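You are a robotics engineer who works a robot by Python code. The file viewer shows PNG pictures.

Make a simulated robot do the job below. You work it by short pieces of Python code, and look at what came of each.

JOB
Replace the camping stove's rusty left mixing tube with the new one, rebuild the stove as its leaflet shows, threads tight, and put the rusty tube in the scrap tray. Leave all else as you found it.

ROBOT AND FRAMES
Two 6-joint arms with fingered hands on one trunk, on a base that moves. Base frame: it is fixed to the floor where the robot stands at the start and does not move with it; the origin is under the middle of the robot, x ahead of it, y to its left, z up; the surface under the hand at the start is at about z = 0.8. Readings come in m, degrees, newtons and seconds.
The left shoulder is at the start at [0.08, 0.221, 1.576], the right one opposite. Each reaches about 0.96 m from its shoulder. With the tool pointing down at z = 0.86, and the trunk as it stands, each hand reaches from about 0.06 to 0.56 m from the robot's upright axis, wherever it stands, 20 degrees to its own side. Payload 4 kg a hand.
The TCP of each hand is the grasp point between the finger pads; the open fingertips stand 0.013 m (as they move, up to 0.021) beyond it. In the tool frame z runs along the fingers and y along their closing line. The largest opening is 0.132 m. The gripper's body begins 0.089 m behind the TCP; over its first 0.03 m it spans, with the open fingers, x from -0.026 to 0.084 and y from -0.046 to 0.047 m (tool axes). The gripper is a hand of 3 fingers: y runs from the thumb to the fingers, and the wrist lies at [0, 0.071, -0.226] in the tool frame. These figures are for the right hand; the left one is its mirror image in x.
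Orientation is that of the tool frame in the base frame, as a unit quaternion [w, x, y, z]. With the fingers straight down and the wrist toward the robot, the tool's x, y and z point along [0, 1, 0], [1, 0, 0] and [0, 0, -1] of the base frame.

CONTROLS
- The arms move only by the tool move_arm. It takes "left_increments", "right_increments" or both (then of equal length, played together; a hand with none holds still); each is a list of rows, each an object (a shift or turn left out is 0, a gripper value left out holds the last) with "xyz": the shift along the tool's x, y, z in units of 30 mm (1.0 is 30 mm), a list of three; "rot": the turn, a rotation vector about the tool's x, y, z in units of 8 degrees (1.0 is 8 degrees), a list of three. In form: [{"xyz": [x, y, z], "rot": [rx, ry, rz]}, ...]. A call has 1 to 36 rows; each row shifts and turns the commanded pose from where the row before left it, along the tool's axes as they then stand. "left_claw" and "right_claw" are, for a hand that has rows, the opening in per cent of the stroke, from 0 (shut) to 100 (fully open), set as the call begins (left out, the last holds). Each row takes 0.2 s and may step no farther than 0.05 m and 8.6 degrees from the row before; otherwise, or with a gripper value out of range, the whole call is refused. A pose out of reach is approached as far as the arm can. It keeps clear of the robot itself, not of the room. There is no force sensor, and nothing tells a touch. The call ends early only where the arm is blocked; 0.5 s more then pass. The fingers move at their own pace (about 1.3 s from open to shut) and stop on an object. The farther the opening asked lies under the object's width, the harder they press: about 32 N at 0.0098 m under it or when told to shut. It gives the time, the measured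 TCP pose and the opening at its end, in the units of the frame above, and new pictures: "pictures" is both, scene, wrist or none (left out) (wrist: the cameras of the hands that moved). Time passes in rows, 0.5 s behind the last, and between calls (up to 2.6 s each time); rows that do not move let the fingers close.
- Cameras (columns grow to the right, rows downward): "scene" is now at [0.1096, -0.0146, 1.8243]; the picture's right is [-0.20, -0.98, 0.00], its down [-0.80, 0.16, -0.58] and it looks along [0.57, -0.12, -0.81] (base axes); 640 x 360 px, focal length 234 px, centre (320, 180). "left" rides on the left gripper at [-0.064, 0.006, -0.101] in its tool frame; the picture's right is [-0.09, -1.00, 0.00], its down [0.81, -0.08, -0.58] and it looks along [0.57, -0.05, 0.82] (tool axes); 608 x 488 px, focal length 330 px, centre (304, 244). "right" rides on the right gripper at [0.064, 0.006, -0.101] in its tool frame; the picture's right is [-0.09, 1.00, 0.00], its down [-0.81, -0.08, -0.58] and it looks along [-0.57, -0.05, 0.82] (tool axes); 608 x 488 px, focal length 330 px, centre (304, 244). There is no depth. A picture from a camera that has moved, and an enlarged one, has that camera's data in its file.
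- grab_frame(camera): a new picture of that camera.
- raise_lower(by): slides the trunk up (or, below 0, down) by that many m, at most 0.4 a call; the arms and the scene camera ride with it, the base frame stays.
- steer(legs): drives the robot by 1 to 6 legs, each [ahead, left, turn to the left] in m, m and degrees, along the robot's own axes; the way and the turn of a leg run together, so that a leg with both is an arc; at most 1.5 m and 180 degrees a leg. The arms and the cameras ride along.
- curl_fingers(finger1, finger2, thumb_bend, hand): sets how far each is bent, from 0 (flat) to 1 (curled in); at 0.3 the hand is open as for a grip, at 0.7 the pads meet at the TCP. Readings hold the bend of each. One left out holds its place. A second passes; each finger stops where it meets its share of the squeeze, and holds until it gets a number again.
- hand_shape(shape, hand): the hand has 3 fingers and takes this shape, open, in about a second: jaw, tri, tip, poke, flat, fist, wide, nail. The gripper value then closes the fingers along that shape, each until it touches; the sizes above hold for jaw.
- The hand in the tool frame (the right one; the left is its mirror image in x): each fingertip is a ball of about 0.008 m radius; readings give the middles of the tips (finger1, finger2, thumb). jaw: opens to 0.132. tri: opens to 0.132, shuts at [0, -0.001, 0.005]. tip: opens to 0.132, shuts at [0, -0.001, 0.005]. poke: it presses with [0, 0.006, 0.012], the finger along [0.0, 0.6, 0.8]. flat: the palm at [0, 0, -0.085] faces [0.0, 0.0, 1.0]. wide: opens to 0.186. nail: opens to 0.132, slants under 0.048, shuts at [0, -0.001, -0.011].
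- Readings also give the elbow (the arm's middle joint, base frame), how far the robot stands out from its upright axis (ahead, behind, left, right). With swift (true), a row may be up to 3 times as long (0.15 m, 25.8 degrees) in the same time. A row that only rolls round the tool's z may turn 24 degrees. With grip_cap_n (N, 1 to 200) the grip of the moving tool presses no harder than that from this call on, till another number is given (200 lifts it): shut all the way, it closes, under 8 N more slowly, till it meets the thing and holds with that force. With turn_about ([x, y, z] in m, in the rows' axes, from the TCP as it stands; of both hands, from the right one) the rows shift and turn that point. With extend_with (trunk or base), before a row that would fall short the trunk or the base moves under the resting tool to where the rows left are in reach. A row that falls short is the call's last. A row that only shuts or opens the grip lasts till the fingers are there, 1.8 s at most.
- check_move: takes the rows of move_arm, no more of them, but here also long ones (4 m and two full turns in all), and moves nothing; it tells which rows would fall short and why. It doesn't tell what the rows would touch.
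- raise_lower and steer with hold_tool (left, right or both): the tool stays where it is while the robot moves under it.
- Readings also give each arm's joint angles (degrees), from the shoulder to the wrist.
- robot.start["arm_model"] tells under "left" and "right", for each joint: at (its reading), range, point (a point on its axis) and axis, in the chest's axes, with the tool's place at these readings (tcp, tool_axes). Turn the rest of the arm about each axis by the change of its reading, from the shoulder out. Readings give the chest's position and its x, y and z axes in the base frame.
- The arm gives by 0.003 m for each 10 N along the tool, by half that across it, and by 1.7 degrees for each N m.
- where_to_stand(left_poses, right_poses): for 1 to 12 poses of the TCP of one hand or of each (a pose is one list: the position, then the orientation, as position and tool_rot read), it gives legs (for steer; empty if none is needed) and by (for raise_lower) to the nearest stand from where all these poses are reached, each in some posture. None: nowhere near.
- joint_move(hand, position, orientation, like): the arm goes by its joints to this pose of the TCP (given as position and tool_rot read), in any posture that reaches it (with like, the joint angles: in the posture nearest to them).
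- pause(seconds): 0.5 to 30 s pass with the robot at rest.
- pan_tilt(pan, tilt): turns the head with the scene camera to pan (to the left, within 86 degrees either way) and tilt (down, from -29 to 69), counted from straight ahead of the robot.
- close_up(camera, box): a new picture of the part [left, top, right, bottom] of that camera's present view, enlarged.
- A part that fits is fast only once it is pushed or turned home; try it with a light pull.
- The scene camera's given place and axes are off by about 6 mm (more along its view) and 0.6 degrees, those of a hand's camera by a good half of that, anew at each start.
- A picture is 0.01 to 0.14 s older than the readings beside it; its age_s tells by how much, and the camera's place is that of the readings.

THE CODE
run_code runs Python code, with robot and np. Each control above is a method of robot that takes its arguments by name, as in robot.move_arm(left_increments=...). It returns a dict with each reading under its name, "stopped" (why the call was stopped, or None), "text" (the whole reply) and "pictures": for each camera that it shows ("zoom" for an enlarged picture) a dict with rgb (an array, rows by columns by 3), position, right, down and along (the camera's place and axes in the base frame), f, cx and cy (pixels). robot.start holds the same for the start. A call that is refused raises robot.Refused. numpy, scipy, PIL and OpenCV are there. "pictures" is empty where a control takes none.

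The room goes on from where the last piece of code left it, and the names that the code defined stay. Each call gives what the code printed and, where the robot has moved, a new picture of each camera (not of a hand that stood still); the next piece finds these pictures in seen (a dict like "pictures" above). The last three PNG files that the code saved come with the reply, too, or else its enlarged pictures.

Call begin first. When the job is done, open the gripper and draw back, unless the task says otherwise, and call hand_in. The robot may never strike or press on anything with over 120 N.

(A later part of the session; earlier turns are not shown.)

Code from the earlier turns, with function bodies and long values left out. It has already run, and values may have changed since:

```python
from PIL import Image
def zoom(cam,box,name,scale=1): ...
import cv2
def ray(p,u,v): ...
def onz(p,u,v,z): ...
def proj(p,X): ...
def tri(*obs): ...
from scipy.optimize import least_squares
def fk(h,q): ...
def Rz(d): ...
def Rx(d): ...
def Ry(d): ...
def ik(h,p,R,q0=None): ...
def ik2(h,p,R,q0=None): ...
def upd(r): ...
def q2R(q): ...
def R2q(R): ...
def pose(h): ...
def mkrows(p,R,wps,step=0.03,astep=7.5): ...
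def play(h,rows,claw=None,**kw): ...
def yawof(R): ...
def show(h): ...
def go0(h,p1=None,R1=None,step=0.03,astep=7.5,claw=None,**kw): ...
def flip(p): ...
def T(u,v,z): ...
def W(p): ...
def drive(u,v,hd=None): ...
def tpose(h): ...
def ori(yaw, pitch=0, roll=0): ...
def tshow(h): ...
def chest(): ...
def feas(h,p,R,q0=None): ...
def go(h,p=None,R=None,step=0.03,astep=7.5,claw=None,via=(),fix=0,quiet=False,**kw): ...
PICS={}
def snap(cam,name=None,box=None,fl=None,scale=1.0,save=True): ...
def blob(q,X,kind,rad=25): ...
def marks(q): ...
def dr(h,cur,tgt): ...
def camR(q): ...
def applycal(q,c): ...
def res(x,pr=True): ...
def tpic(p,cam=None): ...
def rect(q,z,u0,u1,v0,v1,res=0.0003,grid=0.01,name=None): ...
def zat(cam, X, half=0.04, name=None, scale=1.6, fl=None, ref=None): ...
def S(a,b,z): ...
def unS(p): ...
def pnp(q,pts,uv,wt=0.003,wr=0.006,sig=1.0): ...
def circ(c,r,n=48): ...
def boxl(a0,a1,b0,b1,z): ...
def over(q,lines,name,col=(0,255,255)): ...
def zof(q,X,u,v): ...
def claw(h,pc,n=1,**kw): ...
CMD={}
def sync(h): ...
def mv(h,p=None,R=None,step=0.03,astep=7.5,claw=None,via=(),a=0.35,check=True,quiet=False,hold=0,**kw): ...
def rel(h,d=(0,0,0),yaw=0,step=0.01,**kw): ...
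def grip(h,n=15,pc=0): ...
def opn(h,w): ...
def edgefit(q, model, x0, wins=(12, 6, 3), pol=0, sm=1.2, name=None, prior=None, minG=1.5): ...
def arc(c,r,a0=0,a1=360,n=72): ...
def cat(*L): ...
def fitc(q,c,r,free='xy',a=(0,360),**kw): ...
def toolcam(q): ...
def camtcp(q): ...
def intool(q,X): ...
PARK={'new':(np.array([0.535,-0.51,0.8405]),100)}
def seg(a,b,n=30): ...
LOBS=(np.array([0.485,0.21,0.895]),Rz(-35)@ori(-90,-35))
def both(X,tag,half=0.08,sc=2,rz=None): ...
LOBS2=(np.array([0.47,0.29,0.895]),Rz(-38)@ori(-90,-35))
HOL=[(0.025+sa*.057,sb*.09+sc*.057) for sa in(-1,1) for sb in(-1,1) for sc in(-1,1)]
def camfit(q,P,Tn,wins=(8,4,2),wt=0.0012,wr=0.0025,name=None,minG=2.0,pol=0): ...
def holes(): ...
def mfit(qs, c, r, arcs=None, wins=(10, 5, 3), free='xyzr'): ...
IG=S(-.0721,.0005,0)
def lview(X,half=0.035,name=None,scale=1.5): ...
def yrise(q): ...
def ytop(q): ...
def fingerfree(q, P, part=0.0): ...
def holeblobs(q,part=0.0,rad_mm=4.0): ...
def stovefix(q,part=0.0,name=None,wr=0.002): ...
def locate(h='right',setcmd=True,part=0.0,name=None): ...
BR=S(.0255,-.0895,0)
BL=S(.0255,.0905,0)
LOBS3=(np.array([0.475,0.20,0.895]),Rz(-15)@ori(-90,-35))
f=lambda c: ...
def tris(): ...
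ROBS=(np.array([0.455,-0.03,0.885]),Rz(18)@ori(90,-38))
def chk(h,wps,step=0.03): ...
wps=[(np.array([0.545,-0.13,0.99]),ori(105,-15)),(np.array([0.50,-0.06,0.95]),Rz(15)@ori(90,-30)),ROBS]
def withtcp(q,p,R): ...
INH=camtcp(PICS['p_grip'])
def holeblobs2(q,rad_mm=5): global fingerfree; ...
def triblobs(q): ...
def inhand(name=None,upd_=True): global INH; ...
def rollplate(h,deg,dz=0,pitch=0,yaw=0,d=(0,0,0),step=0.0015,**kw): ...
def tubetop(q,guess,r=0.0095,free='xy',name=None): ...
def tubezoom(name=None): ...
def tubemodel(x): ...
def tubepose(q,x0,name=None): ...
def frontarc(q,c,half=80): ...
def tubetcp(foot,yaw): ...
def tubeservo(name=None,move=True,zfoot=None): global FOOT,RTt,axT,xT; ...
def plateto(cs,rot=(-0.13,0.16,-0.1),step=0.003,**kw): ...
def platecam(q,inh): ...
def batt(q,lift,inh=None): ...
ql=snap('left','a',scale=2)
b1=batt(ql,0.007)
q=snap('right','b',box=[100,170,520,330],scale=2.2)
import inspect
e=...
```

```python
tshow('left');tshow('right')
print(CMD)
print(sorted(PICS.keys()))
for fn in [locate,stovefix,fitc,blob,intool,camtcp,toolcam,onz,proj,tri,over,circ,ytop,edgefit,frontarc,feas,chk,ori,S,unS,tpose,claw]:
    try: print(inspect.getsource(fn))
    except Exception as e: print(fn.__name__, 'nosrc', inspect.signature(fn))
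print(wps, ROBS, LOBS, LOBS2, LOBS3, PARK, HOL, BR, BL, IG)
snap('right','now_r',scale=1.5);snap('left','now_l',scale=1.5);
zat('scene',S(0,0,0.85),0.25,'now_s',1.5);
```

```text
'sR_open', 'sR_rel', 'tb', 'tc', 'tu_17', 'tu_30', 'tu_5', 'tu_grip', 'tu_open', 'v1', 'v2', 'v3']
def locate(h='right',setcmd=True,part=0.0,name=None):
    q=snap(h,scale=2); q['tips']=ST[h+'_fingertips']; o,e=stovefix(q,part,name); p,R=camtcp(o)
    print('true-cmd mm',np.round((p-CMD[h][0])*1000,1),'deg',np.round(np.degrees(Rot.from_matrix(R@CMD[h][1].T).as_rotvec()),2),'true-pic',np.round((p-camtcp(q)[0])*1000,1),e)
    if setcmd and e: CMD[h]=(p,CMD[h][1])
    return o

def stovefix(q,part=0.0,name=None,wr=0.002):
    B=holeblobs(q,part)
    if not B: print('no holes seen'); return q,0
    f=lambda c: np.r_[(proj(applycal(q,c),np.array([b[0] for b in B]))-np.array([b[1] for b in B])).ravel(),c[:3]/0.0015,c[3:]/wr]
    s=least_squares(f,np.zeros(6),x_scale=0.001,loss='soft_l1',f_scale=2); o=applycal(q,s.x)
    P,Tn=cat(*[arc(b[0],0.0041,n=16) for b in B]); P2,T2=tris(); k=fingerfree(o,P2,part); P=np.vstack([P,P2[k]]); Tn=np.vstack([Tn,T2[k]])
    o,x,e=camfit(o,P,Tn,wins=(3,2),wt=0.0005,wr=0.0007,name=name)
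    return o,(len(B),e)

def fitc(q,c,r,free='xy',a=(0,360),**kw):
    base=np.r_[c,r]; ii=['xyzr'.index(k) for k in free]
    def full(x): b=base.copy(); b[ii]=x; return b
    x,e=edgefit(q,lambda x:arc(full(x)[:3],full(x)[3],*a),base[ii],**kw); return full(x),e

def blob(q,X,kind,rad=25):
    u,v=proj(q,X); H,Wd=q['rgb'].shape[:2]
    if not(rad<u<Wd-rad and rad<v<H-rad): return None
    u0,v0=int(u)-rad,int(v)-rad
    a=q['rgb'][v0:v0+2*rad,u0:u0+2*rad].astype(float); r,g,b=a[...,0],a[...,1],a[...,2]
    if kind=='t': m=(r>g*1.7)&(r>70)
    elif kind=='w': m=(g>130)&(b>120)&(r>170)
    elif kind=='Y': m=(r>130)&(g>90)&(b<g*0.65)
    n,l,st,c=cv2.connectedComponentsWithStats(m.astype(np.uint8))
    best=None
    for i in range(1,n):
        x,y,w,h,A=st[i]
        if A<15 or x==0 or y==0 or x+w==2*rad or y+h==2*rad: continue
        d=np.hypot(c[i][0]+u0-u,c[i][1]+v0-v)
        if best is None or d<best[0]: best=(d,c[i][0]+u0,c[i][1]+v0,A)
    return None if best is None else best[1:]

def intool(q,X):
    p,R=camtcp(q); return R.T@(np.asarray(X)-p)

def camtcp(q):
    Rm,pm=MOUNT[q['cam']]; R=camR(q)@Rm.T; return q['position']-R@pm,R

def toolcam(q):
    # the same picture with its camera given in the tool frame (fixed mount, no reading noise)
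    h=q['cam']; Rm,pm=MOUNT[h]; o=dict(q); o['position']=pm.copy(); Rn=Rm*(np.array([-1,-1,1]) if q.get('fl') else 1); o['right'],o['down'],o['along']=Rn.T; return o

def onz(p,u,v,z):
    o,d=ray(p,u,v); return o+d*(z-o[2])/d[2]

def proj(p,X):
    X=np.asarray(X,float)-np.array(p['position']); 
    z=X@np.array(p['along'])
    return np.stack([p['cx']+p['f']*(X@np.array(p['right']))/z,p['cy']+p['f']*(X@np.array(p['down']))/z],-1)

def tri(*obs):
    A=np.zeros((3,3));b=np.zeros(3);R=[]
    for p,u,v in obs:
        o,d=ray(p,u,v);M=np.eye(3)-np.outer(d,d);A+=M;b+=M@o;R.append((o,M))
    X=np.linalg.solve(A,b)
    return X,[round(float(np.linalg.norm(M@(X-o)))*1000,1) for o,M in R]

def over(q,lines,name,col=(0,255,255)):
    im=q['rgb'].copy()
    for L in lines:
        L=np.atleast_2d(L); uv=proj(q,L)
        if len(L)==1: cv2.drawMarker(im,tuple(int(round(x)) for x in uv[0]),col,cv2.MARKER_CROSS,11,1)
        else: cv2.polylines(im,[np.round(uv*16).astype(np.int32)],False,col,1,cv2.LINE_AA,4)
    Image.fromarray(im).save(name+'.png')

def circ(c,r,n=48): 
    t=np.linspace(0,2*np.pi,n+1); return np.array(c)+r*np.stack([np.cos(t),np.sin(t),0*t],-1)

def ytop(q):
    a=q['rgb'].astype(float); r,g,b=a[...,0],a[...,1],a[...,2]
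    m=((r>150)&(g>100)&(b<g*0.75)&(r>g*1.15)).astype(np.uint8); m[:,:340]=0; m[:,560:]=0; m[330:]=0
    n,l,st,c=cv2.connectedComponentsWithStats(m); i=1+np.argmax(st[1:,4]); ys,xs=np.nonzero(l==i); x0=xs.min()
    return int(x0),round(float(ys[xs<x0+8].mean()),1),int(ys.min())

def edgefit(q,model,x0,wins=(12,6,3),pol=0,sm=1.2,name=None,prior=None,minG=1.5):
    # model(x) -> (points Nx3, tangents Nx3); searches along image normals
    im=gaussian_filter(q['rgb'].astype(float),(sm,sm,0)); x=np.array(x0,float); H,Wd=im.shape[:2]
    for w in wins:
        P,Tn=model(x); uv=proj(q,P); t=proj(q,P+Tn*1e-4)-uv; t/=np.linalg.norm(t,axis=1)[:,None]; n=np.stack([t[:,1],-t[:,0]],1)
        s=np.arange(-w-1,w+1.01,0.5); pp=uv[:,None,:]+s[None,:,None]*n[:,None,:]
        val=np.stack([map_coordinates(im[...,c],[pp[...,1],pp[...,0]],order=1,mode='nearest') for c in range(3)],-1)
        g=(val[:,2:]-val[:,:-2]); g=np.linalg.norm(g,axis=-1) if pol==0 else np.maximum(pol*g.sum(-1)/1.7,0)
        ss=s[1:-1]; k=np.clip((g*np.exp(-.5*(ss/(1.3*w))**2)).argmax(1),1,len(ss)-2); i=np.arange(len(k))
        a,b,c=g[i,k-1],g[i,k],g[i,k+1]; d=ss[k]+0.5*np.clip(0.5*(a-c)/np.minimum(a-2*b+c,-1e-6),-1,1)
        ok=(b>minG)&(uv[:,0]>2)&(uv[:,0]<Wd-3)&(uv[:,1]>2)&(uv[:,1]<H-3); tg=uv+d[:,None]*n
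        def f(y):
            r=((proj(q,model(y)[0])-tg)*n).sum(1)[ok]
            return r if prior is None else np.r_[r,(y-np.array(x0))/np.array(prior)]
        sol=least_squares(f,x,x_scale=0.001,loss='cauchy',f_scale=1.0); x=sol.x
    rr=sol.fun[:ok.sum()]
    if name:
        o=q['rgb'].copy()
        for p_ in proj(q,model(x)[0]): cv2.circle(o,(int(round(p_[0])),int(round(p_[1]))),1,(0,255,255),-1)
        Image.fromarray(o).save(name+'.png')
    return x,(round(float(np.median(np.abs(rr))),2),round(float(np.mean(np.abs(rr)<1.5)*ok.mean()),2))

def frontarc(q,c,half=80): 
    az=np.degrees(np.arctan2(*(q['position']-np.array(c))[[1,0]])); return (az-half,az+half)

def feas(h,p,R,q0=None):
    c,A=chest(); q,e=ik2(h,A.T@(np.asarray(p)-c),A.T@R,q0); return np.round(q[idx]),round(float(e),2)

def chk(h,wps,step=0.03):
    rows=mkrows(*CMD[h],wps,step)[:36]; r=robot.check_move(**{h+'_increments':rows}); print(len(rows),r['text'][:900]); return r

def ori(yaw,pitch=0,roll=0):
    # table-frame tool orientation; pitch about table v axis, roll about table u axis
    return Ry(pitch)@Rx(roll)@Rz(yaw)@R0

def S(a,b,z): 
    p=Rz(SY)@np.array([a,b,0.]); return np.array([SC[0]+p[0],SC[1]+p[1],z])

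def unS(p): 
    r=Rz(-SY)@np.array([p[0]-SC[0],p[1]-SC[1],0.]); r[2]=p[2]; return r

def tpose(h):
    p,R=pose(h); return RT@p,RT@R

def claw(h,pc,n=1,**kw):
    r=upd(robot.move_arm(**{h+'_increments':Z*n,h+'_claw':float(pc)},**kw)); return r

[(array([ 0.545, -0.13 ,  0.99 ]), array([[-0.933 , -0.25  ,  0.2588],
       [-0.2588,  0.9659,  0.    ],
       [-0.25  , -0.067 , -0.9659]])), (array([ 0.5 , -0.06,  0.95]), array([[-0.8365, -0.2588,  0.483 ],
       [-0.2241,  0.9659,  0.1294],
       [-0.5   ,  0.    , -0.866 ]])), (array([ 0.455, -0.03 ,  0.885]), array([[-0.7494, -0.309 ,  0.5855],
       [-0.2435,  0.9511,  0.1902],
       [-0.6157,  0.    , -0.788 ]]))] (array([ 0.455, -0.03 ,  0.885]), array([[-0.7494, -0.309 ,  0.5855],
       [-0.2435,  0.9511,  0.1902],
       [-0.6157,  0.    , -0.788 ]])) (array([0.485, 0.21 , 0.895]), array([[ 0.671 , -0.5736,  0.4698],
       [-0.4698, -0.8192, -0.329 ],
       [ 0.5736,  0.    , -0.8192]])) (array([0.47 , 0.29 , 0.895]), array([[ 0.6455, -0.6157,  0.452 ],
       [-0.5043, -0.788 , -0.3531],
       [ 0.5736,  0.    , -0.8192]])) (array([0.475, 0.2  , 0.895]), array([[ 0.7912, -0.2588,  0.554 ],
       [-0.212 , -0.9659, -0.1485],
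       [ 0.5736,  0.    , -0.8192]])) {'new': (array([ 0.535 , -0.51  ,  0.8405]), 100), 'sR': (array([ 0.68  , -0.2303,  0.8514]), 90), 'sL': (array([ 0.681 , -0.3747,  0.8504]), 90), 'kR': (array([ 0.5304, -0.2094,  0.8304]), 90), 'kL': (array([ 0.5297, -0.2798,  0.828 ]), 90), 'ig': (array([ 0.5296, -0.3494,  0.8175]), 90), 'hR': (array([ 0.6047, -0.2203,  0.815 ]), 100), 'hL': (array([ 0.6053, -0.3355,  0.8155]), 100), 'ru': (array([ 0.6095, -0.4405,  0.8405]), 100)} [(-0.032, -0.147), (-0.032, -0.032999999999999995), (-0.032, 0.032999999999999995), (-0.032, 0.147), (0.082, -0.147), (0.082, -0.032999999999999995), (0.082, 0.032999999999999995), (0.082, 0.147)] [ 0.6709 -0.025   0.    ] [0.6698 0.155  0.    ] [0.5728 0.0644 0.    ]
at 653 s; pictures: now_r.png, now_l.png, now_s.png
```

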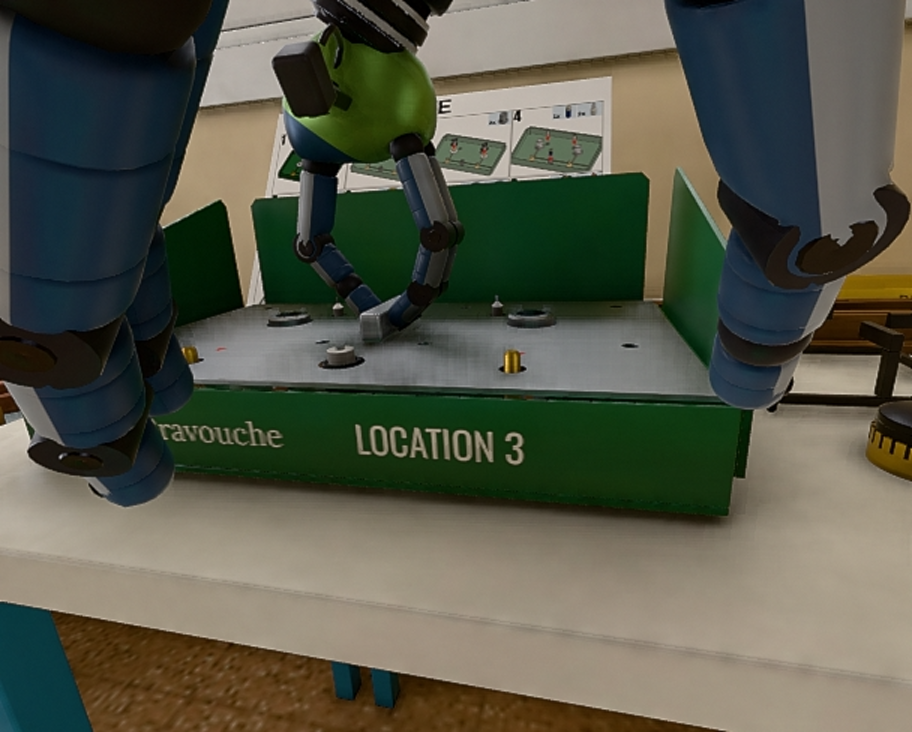

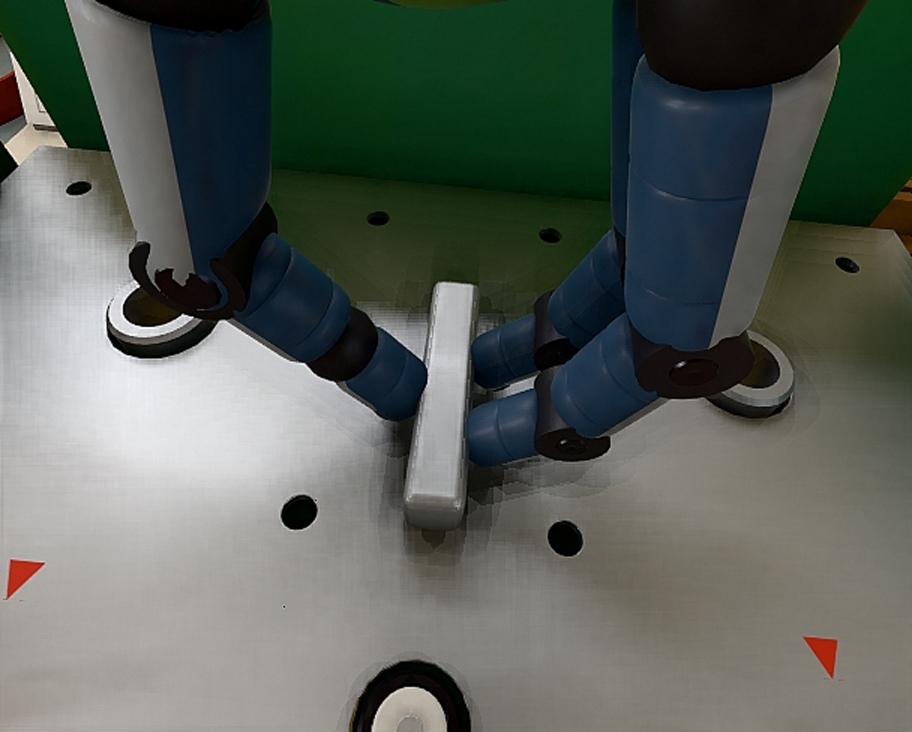

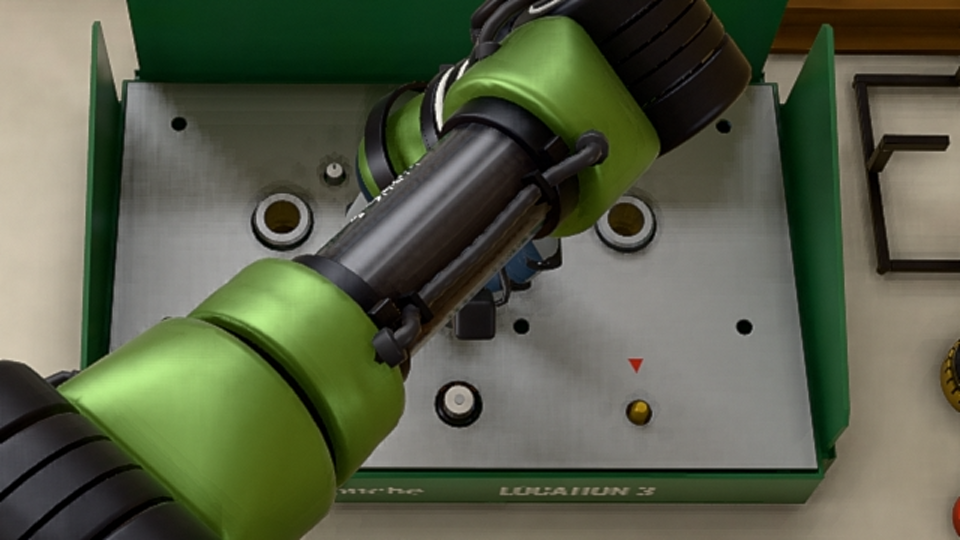

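```python
rel('left',[-0.0004,-0.0003,-0.002],step=0.001)
rel('left',[0,0,-0.0055],step=0.001)
tshow('left')
ql=snap('left','p_down_l',scale=2)
print(batt(ql,0.0))
qr=snap('right','p_down_r',box=[0,140,560,400],scale=1.6)
zat('scene',S(0,0,0.85),0.25,'now_s',1.5);
```

```text
left at [0.6458 0.0633 0.8703] err [ 2.2  0.9 -0.9] deg [0.16 0.21 0.01] open 0.0119
left at [0.6447 0.0638 0.8676] err [1.1 1.4 1.9] deg [0.16 0.21 0.01] open 0.0118
left [0.6447 0.0638 0.8676] yaw -90.35 z [ 0.0139 -0.0455 -0.9989] open 0.0118 q [-41.1, 26.3, 0.0, 47.6, -28.3, -98.6, -47.2]
(array([-71.97,   1.05, 862.5 ]), (0.12, 1.0))
at 656 s; pictures: scene, left, p_down_l.png, p_down_r.png, now_s.png
```

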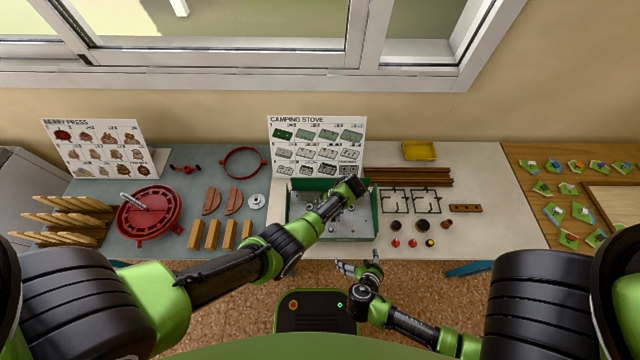

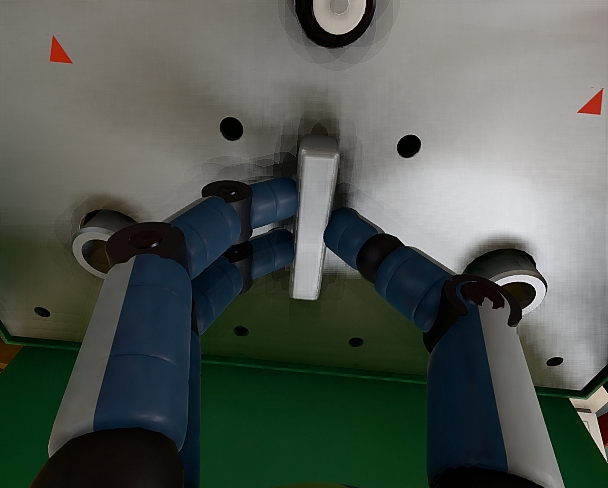

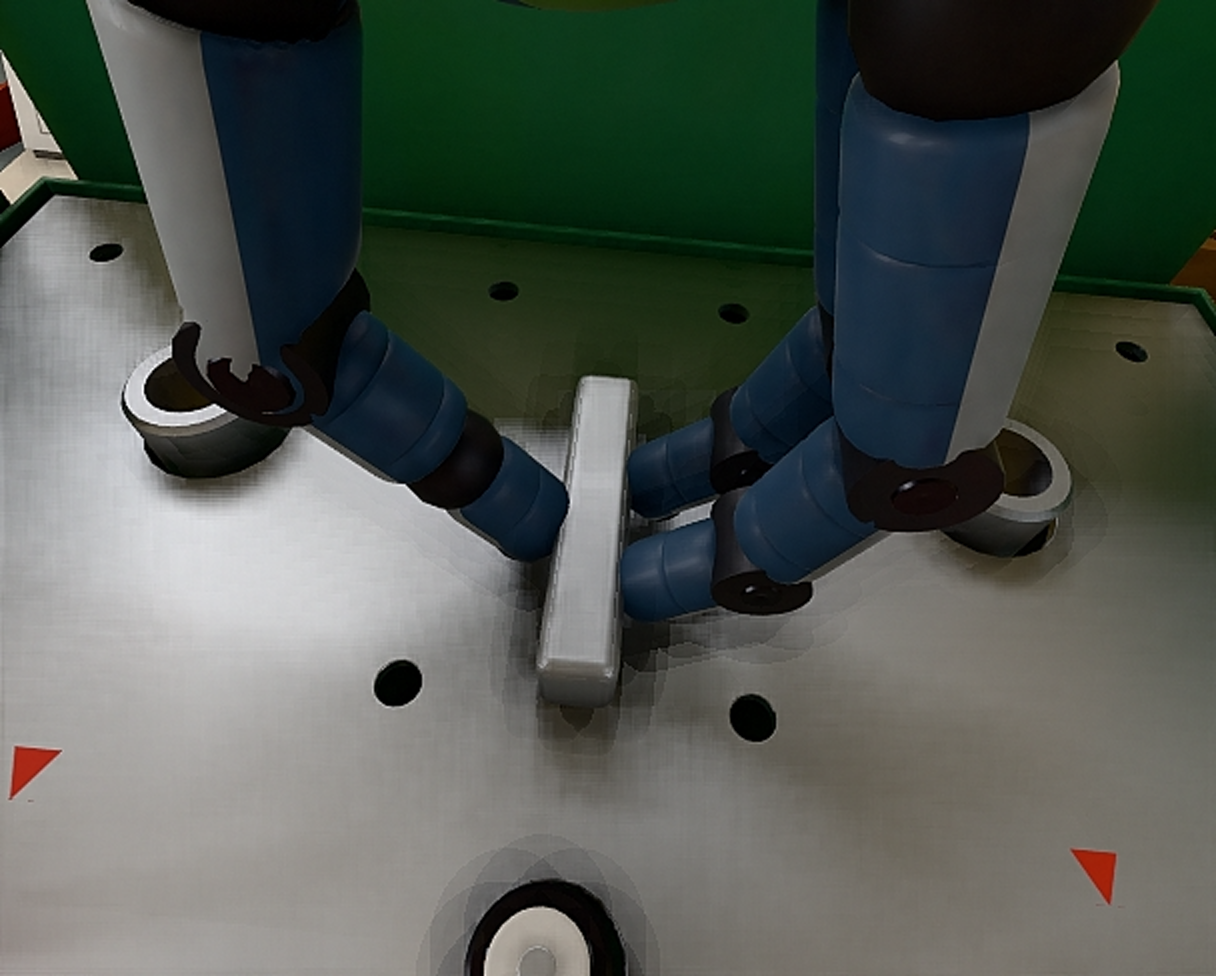

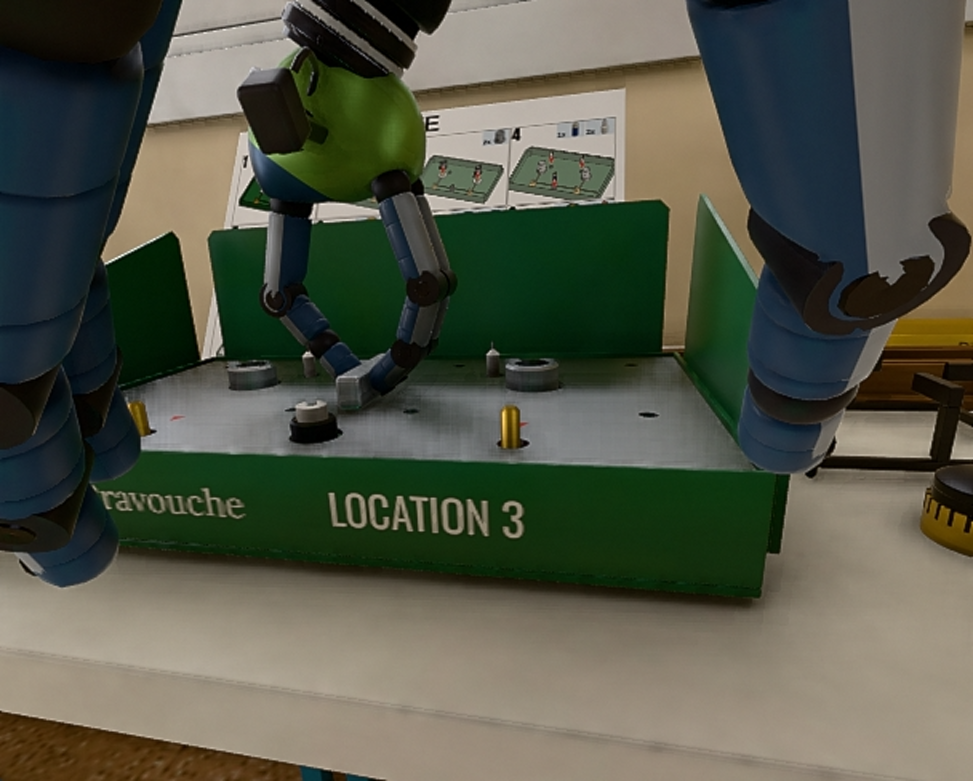

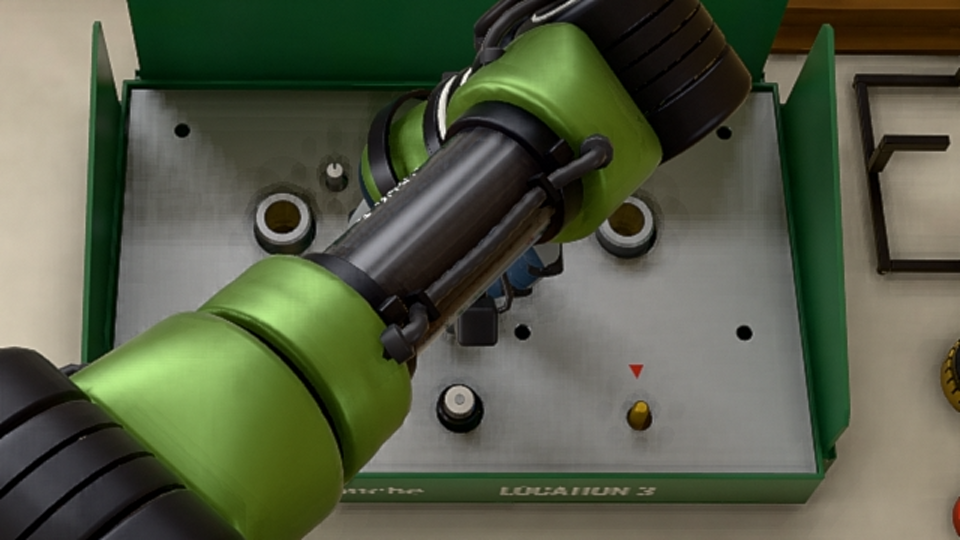

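```python
opn('left',0.031)
sync('left')
ql=snap('left','p_rel_l',scale=2)
rel('left',[0,0,0.03],step=0.008)
mv('left',[0.64,0.075,0.95],ori(-92),step=0.02)
ql=snap('left','p_up_l',scale=2)
qr=snap('right','p_up_r',box=[100,200,560,380],scale=1.6)
```

```text
left open 0.0318
left at [0.6438 0.0623 0.8963] err [-0.5 -1.4  0.2] deg [ 0.01  0.11 -0.  ] open 0.032
left at [0.6402 0.0736 0.9496] err [ 0.2 -1.4 -0.4] deg [-0.13 -0.1   0.06] open 0.032
at 660 s; pictures: scene, left, p_rel_l.png, p_up_l.png, p_up_r.png
```

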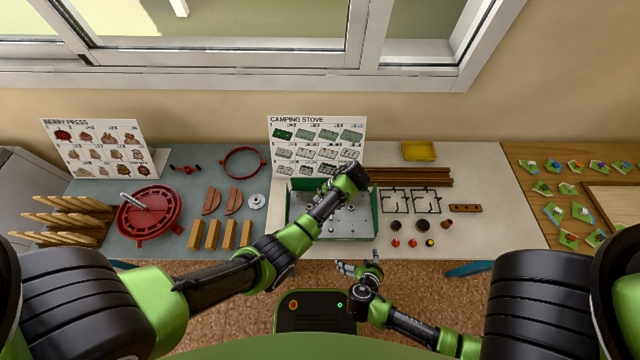

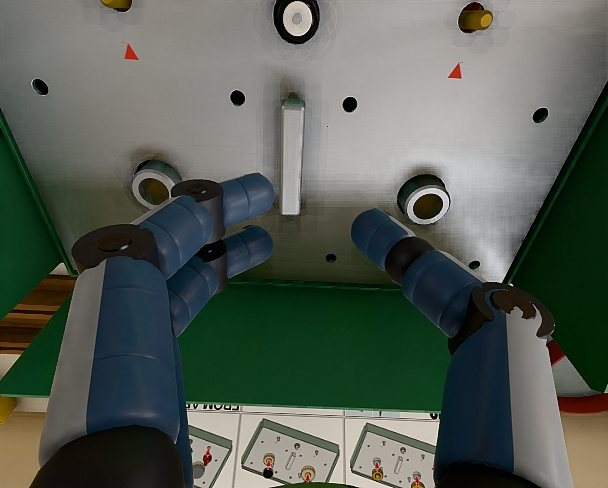

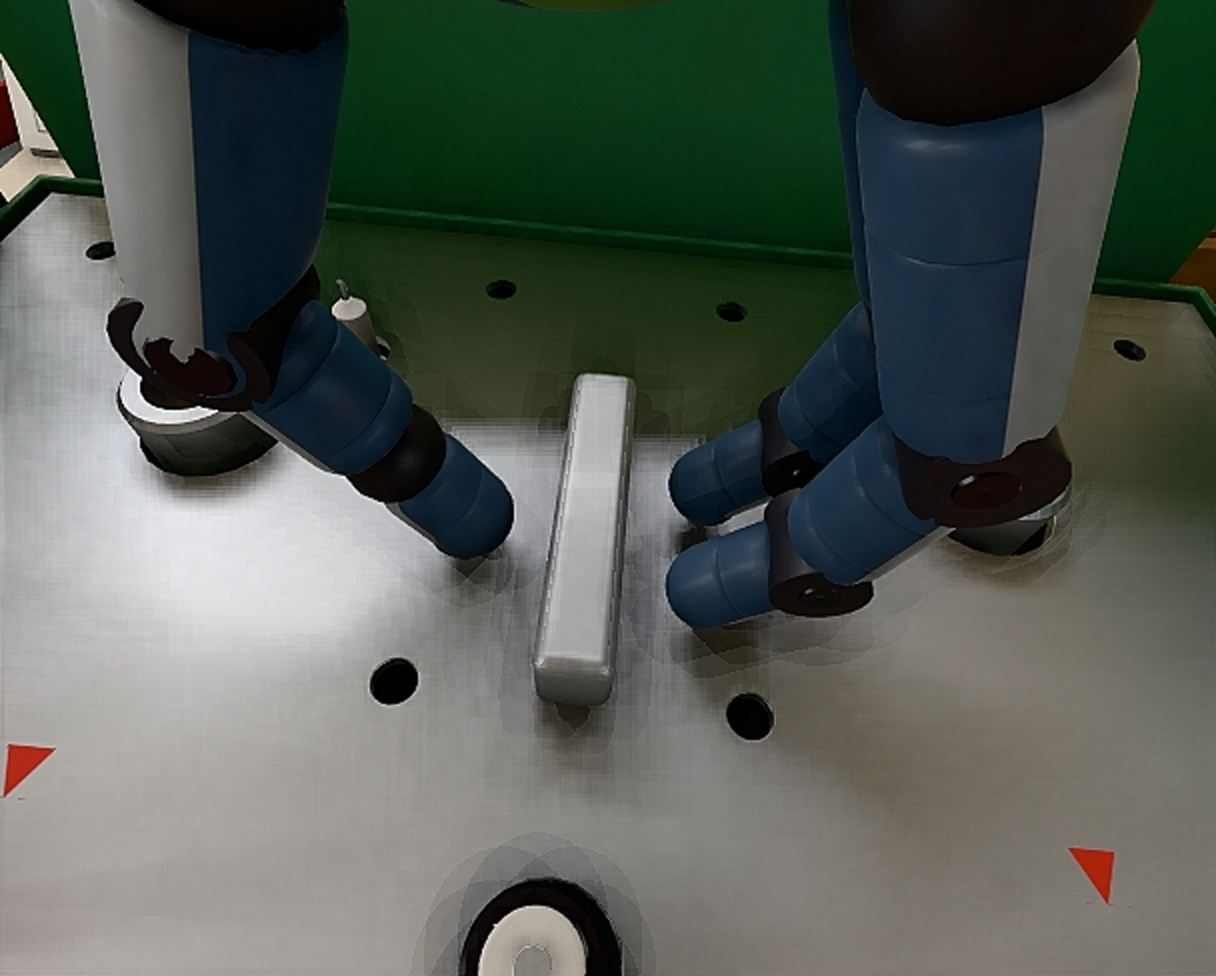

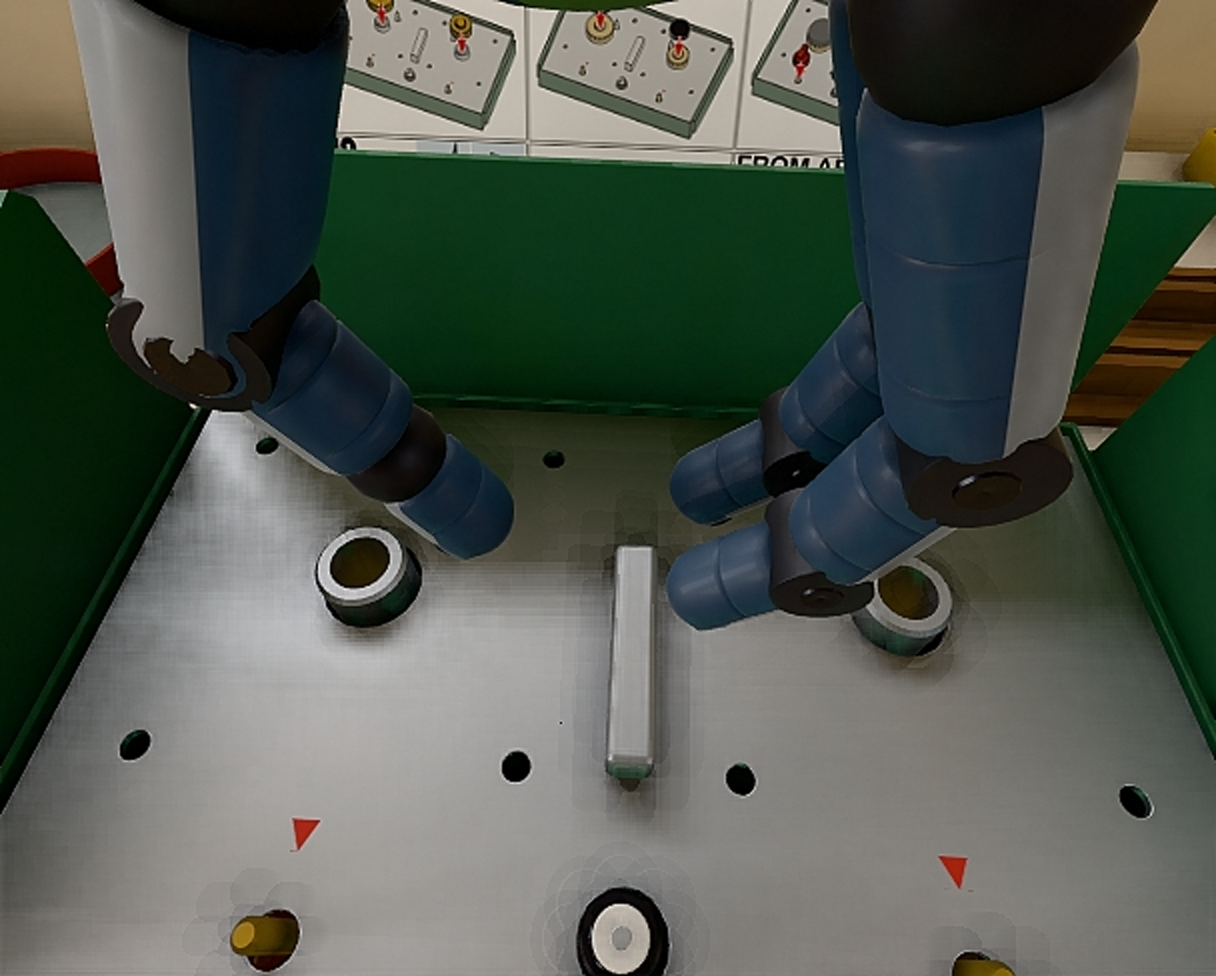

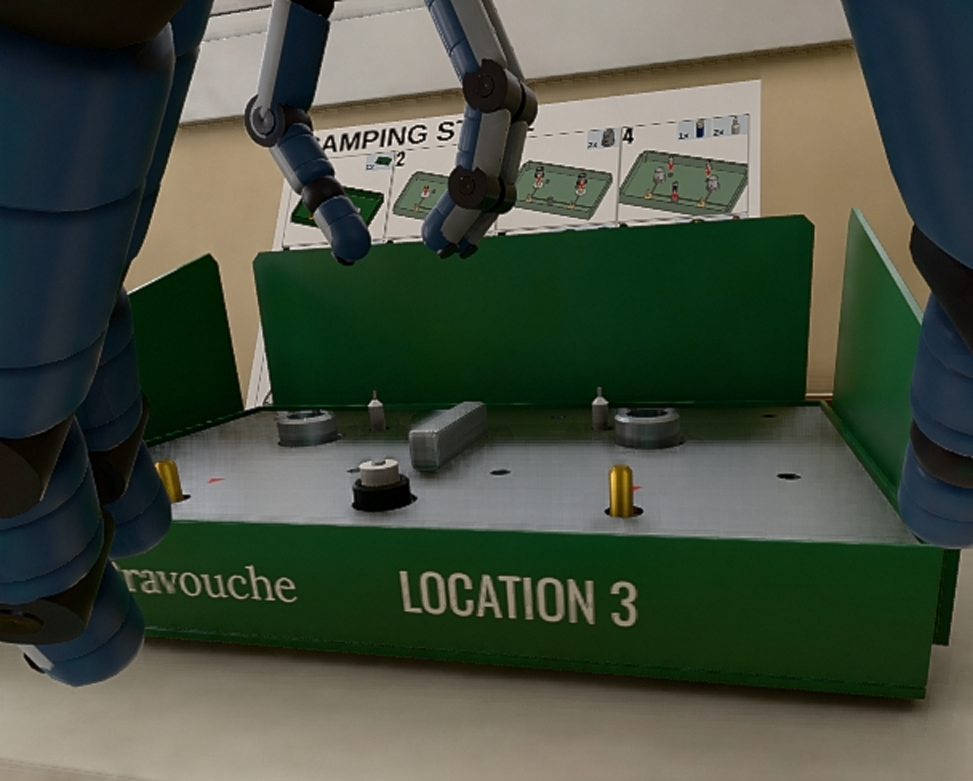

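```python
print(sorted(PICS.keys()))
q0=PICS['p0_r']; print(q0['rgb'].shape,q0['position'],q0['f'],q0['cx'],q0['cy'])
q1=PICS['p_up_r']; print(q1['rgb'].shape,q1['position'],q1['f'],q1['cx'],q1['cy'])
Image.fromarray(q0['rgb']).save('ref.png')
mv('left',[0.56,0.25,1.02],ori(-105,-20),via=[([0.62,0.10,1.01],ori(-95,-5))])
mv('left',[0.48,0.32,1.02],ori(-115,-35))
zat('scene',S(0,0,0.85),0.22,'now_s',2);
```

```text
['a', 'b', 'bareA', 'bareB', 'c', 'cR_24', 'cR_24_l', 'cR_4_l', 'cR_grip', 'cR_grip_l', 'cR_open', 'g40', 'g6', 'hL_14', 'hL_14_l', 'hL_34', 'hL_34_l', 'hL_down', 'hL_grip', 'hL_grip_l', 'hL_open', 'hL_rel', 'hR_14', 'hR_14_l', 'hR_34', 'hR_34_l', 'hR_4_l', 'hR_down', 'hR_grip', 'hR_grip_l', 'hR_open', 'hR_rel', 'ig0', 'ig1', 'ig_12', 'ig_12_l', 'ig_27', 'ig_27_l', 'ig_a', 'ig_b', 'ig_down', 'ig_grip', 'ig_rel', 'in1', 'in2', 'in3', 'j1', 'kL_25', 'kL_25_l', 'kL_6_l', 'kL_down', 'kL_grip', 'kL_grip_l', 'kL_open', 'kL_rel', 'kR_12', 'kR_12_l', 'kR_27', 'kR_27_l', 'kR_3_l', 'kR_down', 'kR_grip', 'kR_grip_l', 'kR_open', 'kR_rel', 'l1', 'l2', 'now_l', 'now_r', 'now_s', 'nt_grip', 'nt_held', 'nt_open', 'p0_r', 'p20_l', 'p20_r', 'p35_l', 'p35_r', 'p35b_r', 'p5_r', 'p_down_l', 'p_down_r', 'p_grip', 'p_open', 'p_rel_l', 'p_up_l', 'p_up_r', 'pl1', 'pl2', 'pl3', 'ru_down', 'ru_rel', 'sL_12', 'sL_42_l', 'sL_42_r', 'sL_down', 'sL_grip', 'sL_open', 'sL_rel', 'sR_14_l', 'sR_14_r', 'sR_44_l', 'sR_44_r', 'sR_4_l', 'sR_4_r', 'sR_down', 'sR_grip', 'sR_grip_l', 'sR_open', 'sR_rel', 'tb', 'tc', 'tu_17', 'tu_30', 'tu_5', 'tu_grip', 'tu_open', 'v1', 'v2', 'v3']
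(976, 1216, 3) [ 0.3465 -0.0564  0.9259] 660.6 607.5 487.5
(781, 973, 3) [ 0.346  -0.0552  0.9274] 698.5600000000001 540.9399999999999 487.18000000000006
Traceback (most recent call last):
  File "code91", line 5, in <module>
    mv('left',[0.56,0.25,1.02],ori(-105,-20),via=[([0.62,0.10,1.01],ori(-95,-5))])
    ~~^^^^^^^^^^^^^^^^^^^^^^^^^^^^^^^^^^^^^^^^^^^^^^^^^^^^^^^^^^^^^^^^^^^^^^^^^^^^
  File "code23", line 12, in mv
    if f[1]>0.3: raise RuntimeError('not reachable %s yaw %.0f %s'%(w[0],yawof(w[1]),f))
                 ^^^^^^^^^^^^^^^^^^^^^^^^^^^^^^^^^^^^^^^^^^^^^^^^^^^^^^^^^^^^^^^^^^^^^^^
RuntimeError: not reachable [0.62 0.1  1.01] yaw -95 (array([ -41.,   11.,   92.,  -39., -115.,  -68.]), 1.92)
at 660 s; pictures: ref.png
```

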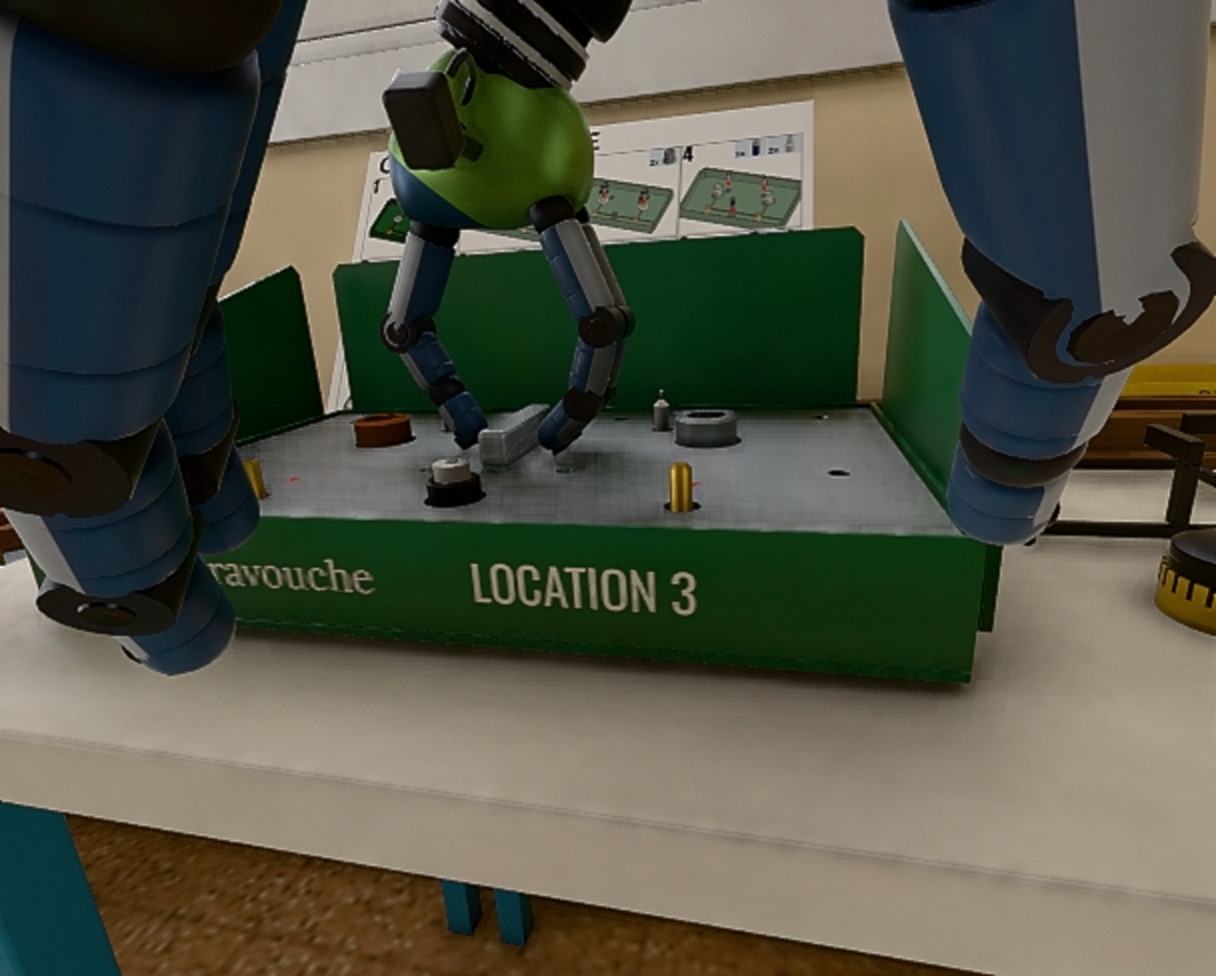

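```python
s=q1['f']/q0['f']
M=np.array([[s,0,q1['cx']-s*q0['cx']],[0,s,q1['cy']-s*q0['cy']]])
w=cv2.warpAffine(q0['rgb'],M,(973,781),flags=cv2.INTER_CUBIC)
a=np.vstack([w[370:570,120:950],q1['rgb'][370:570,120:950]])
Image.fromarray(cv2.resize(a,None,fx=1.6,fy=1.6,interpolation=cv2.INTER_CUBIC)).save('cmp.png')
for p,R in [([0.62,0.10,0.99],ori(-100,-10)),([0.62,0.10,0.99],ori(-100,-15)),([0.60,0.12,1.0],ori(-105,-20)),([0.56,0.2,1.02],ori(-108,-25)),([0.48,0.32,1.02],ori(-115,-35))]:
    print(p,feas('left',p,R))
print(yawof(LOBS[1]),yawof(LOBS2[1]),yawof(LOBS3[1]))
```

```text
[0.62, 0.1, 0.99] (array([ -44.,   10.,   90.,  -43., -113.,  -66.]), 0.0)
[0.62, 0.1, 0.99] (array([ -46.,    8.,   92.,  -45., -111.,  -62.]), 0.0)
[0.6, 0.12, 1.0] (array([ -48.,    1.,  101.,  -50., -108.,  -64.]), 0.0)
[0.56, 0.2, 1.02] (array([ -46.,  -14.,  117.,  -54., -103.,  -66.]), 0.0)
[0.48, 0.32, 1.02] (array([-47., -42., 129., -62., -87., -52.]), 0.0)
-124.99999999999999 -128.0 -105.0
at 660 s; pictures: cmp.png
```

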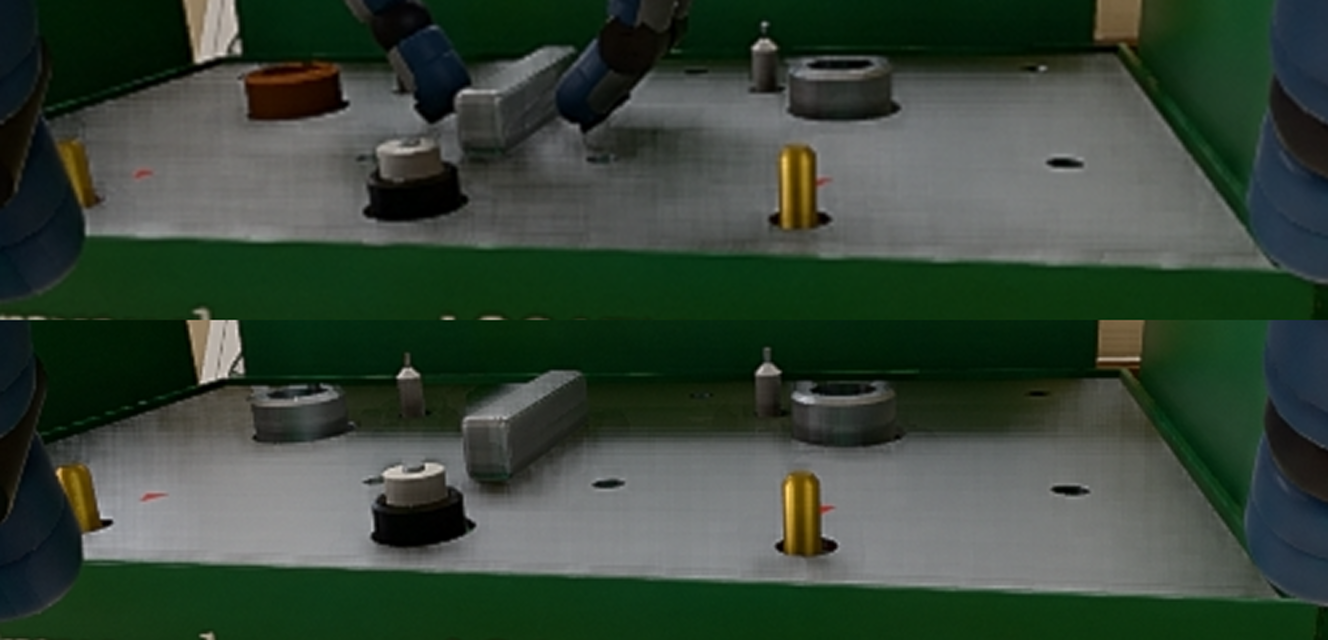

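```python
mv('left',[0.48,0.32,1.02],ori(-115,-35),via=[([0.62,0.10,0.99],ori(-100,-12)),([0.56,0.2,1.02],ori(-108,-25))])
zat('scene',S(0,0,0.85),0.22,'now_s',2);
mv('right',[0.57,-0.25,1.0],ori(108,-8),via=wps[1::-1])
tshow('right')
snap('right','now_r',scale=1.6);
```

```text
left at [0.4794 0.3219 1.0186] err [-0.6  1.9 -1.4] deg [-0.11  0.23  0.2 ] open 0.032
right at [ 0.5688 -0.2454  1.    ] err [-1.2  4.6 -0. ] deg [-0.01 -0.05 -0.24] open 0.1317
right [ 0.5688 -0.2454  1.    ] yaw 107.59 z [ 0.14   -0.0007 -0.9902] open 0.1317 q [16.7, -15.5, 0.0, 119.6, -31.5, -74.2, -120.9]
at 666 s; pictures: scene, right, left, now_s.png, now_r.png
```

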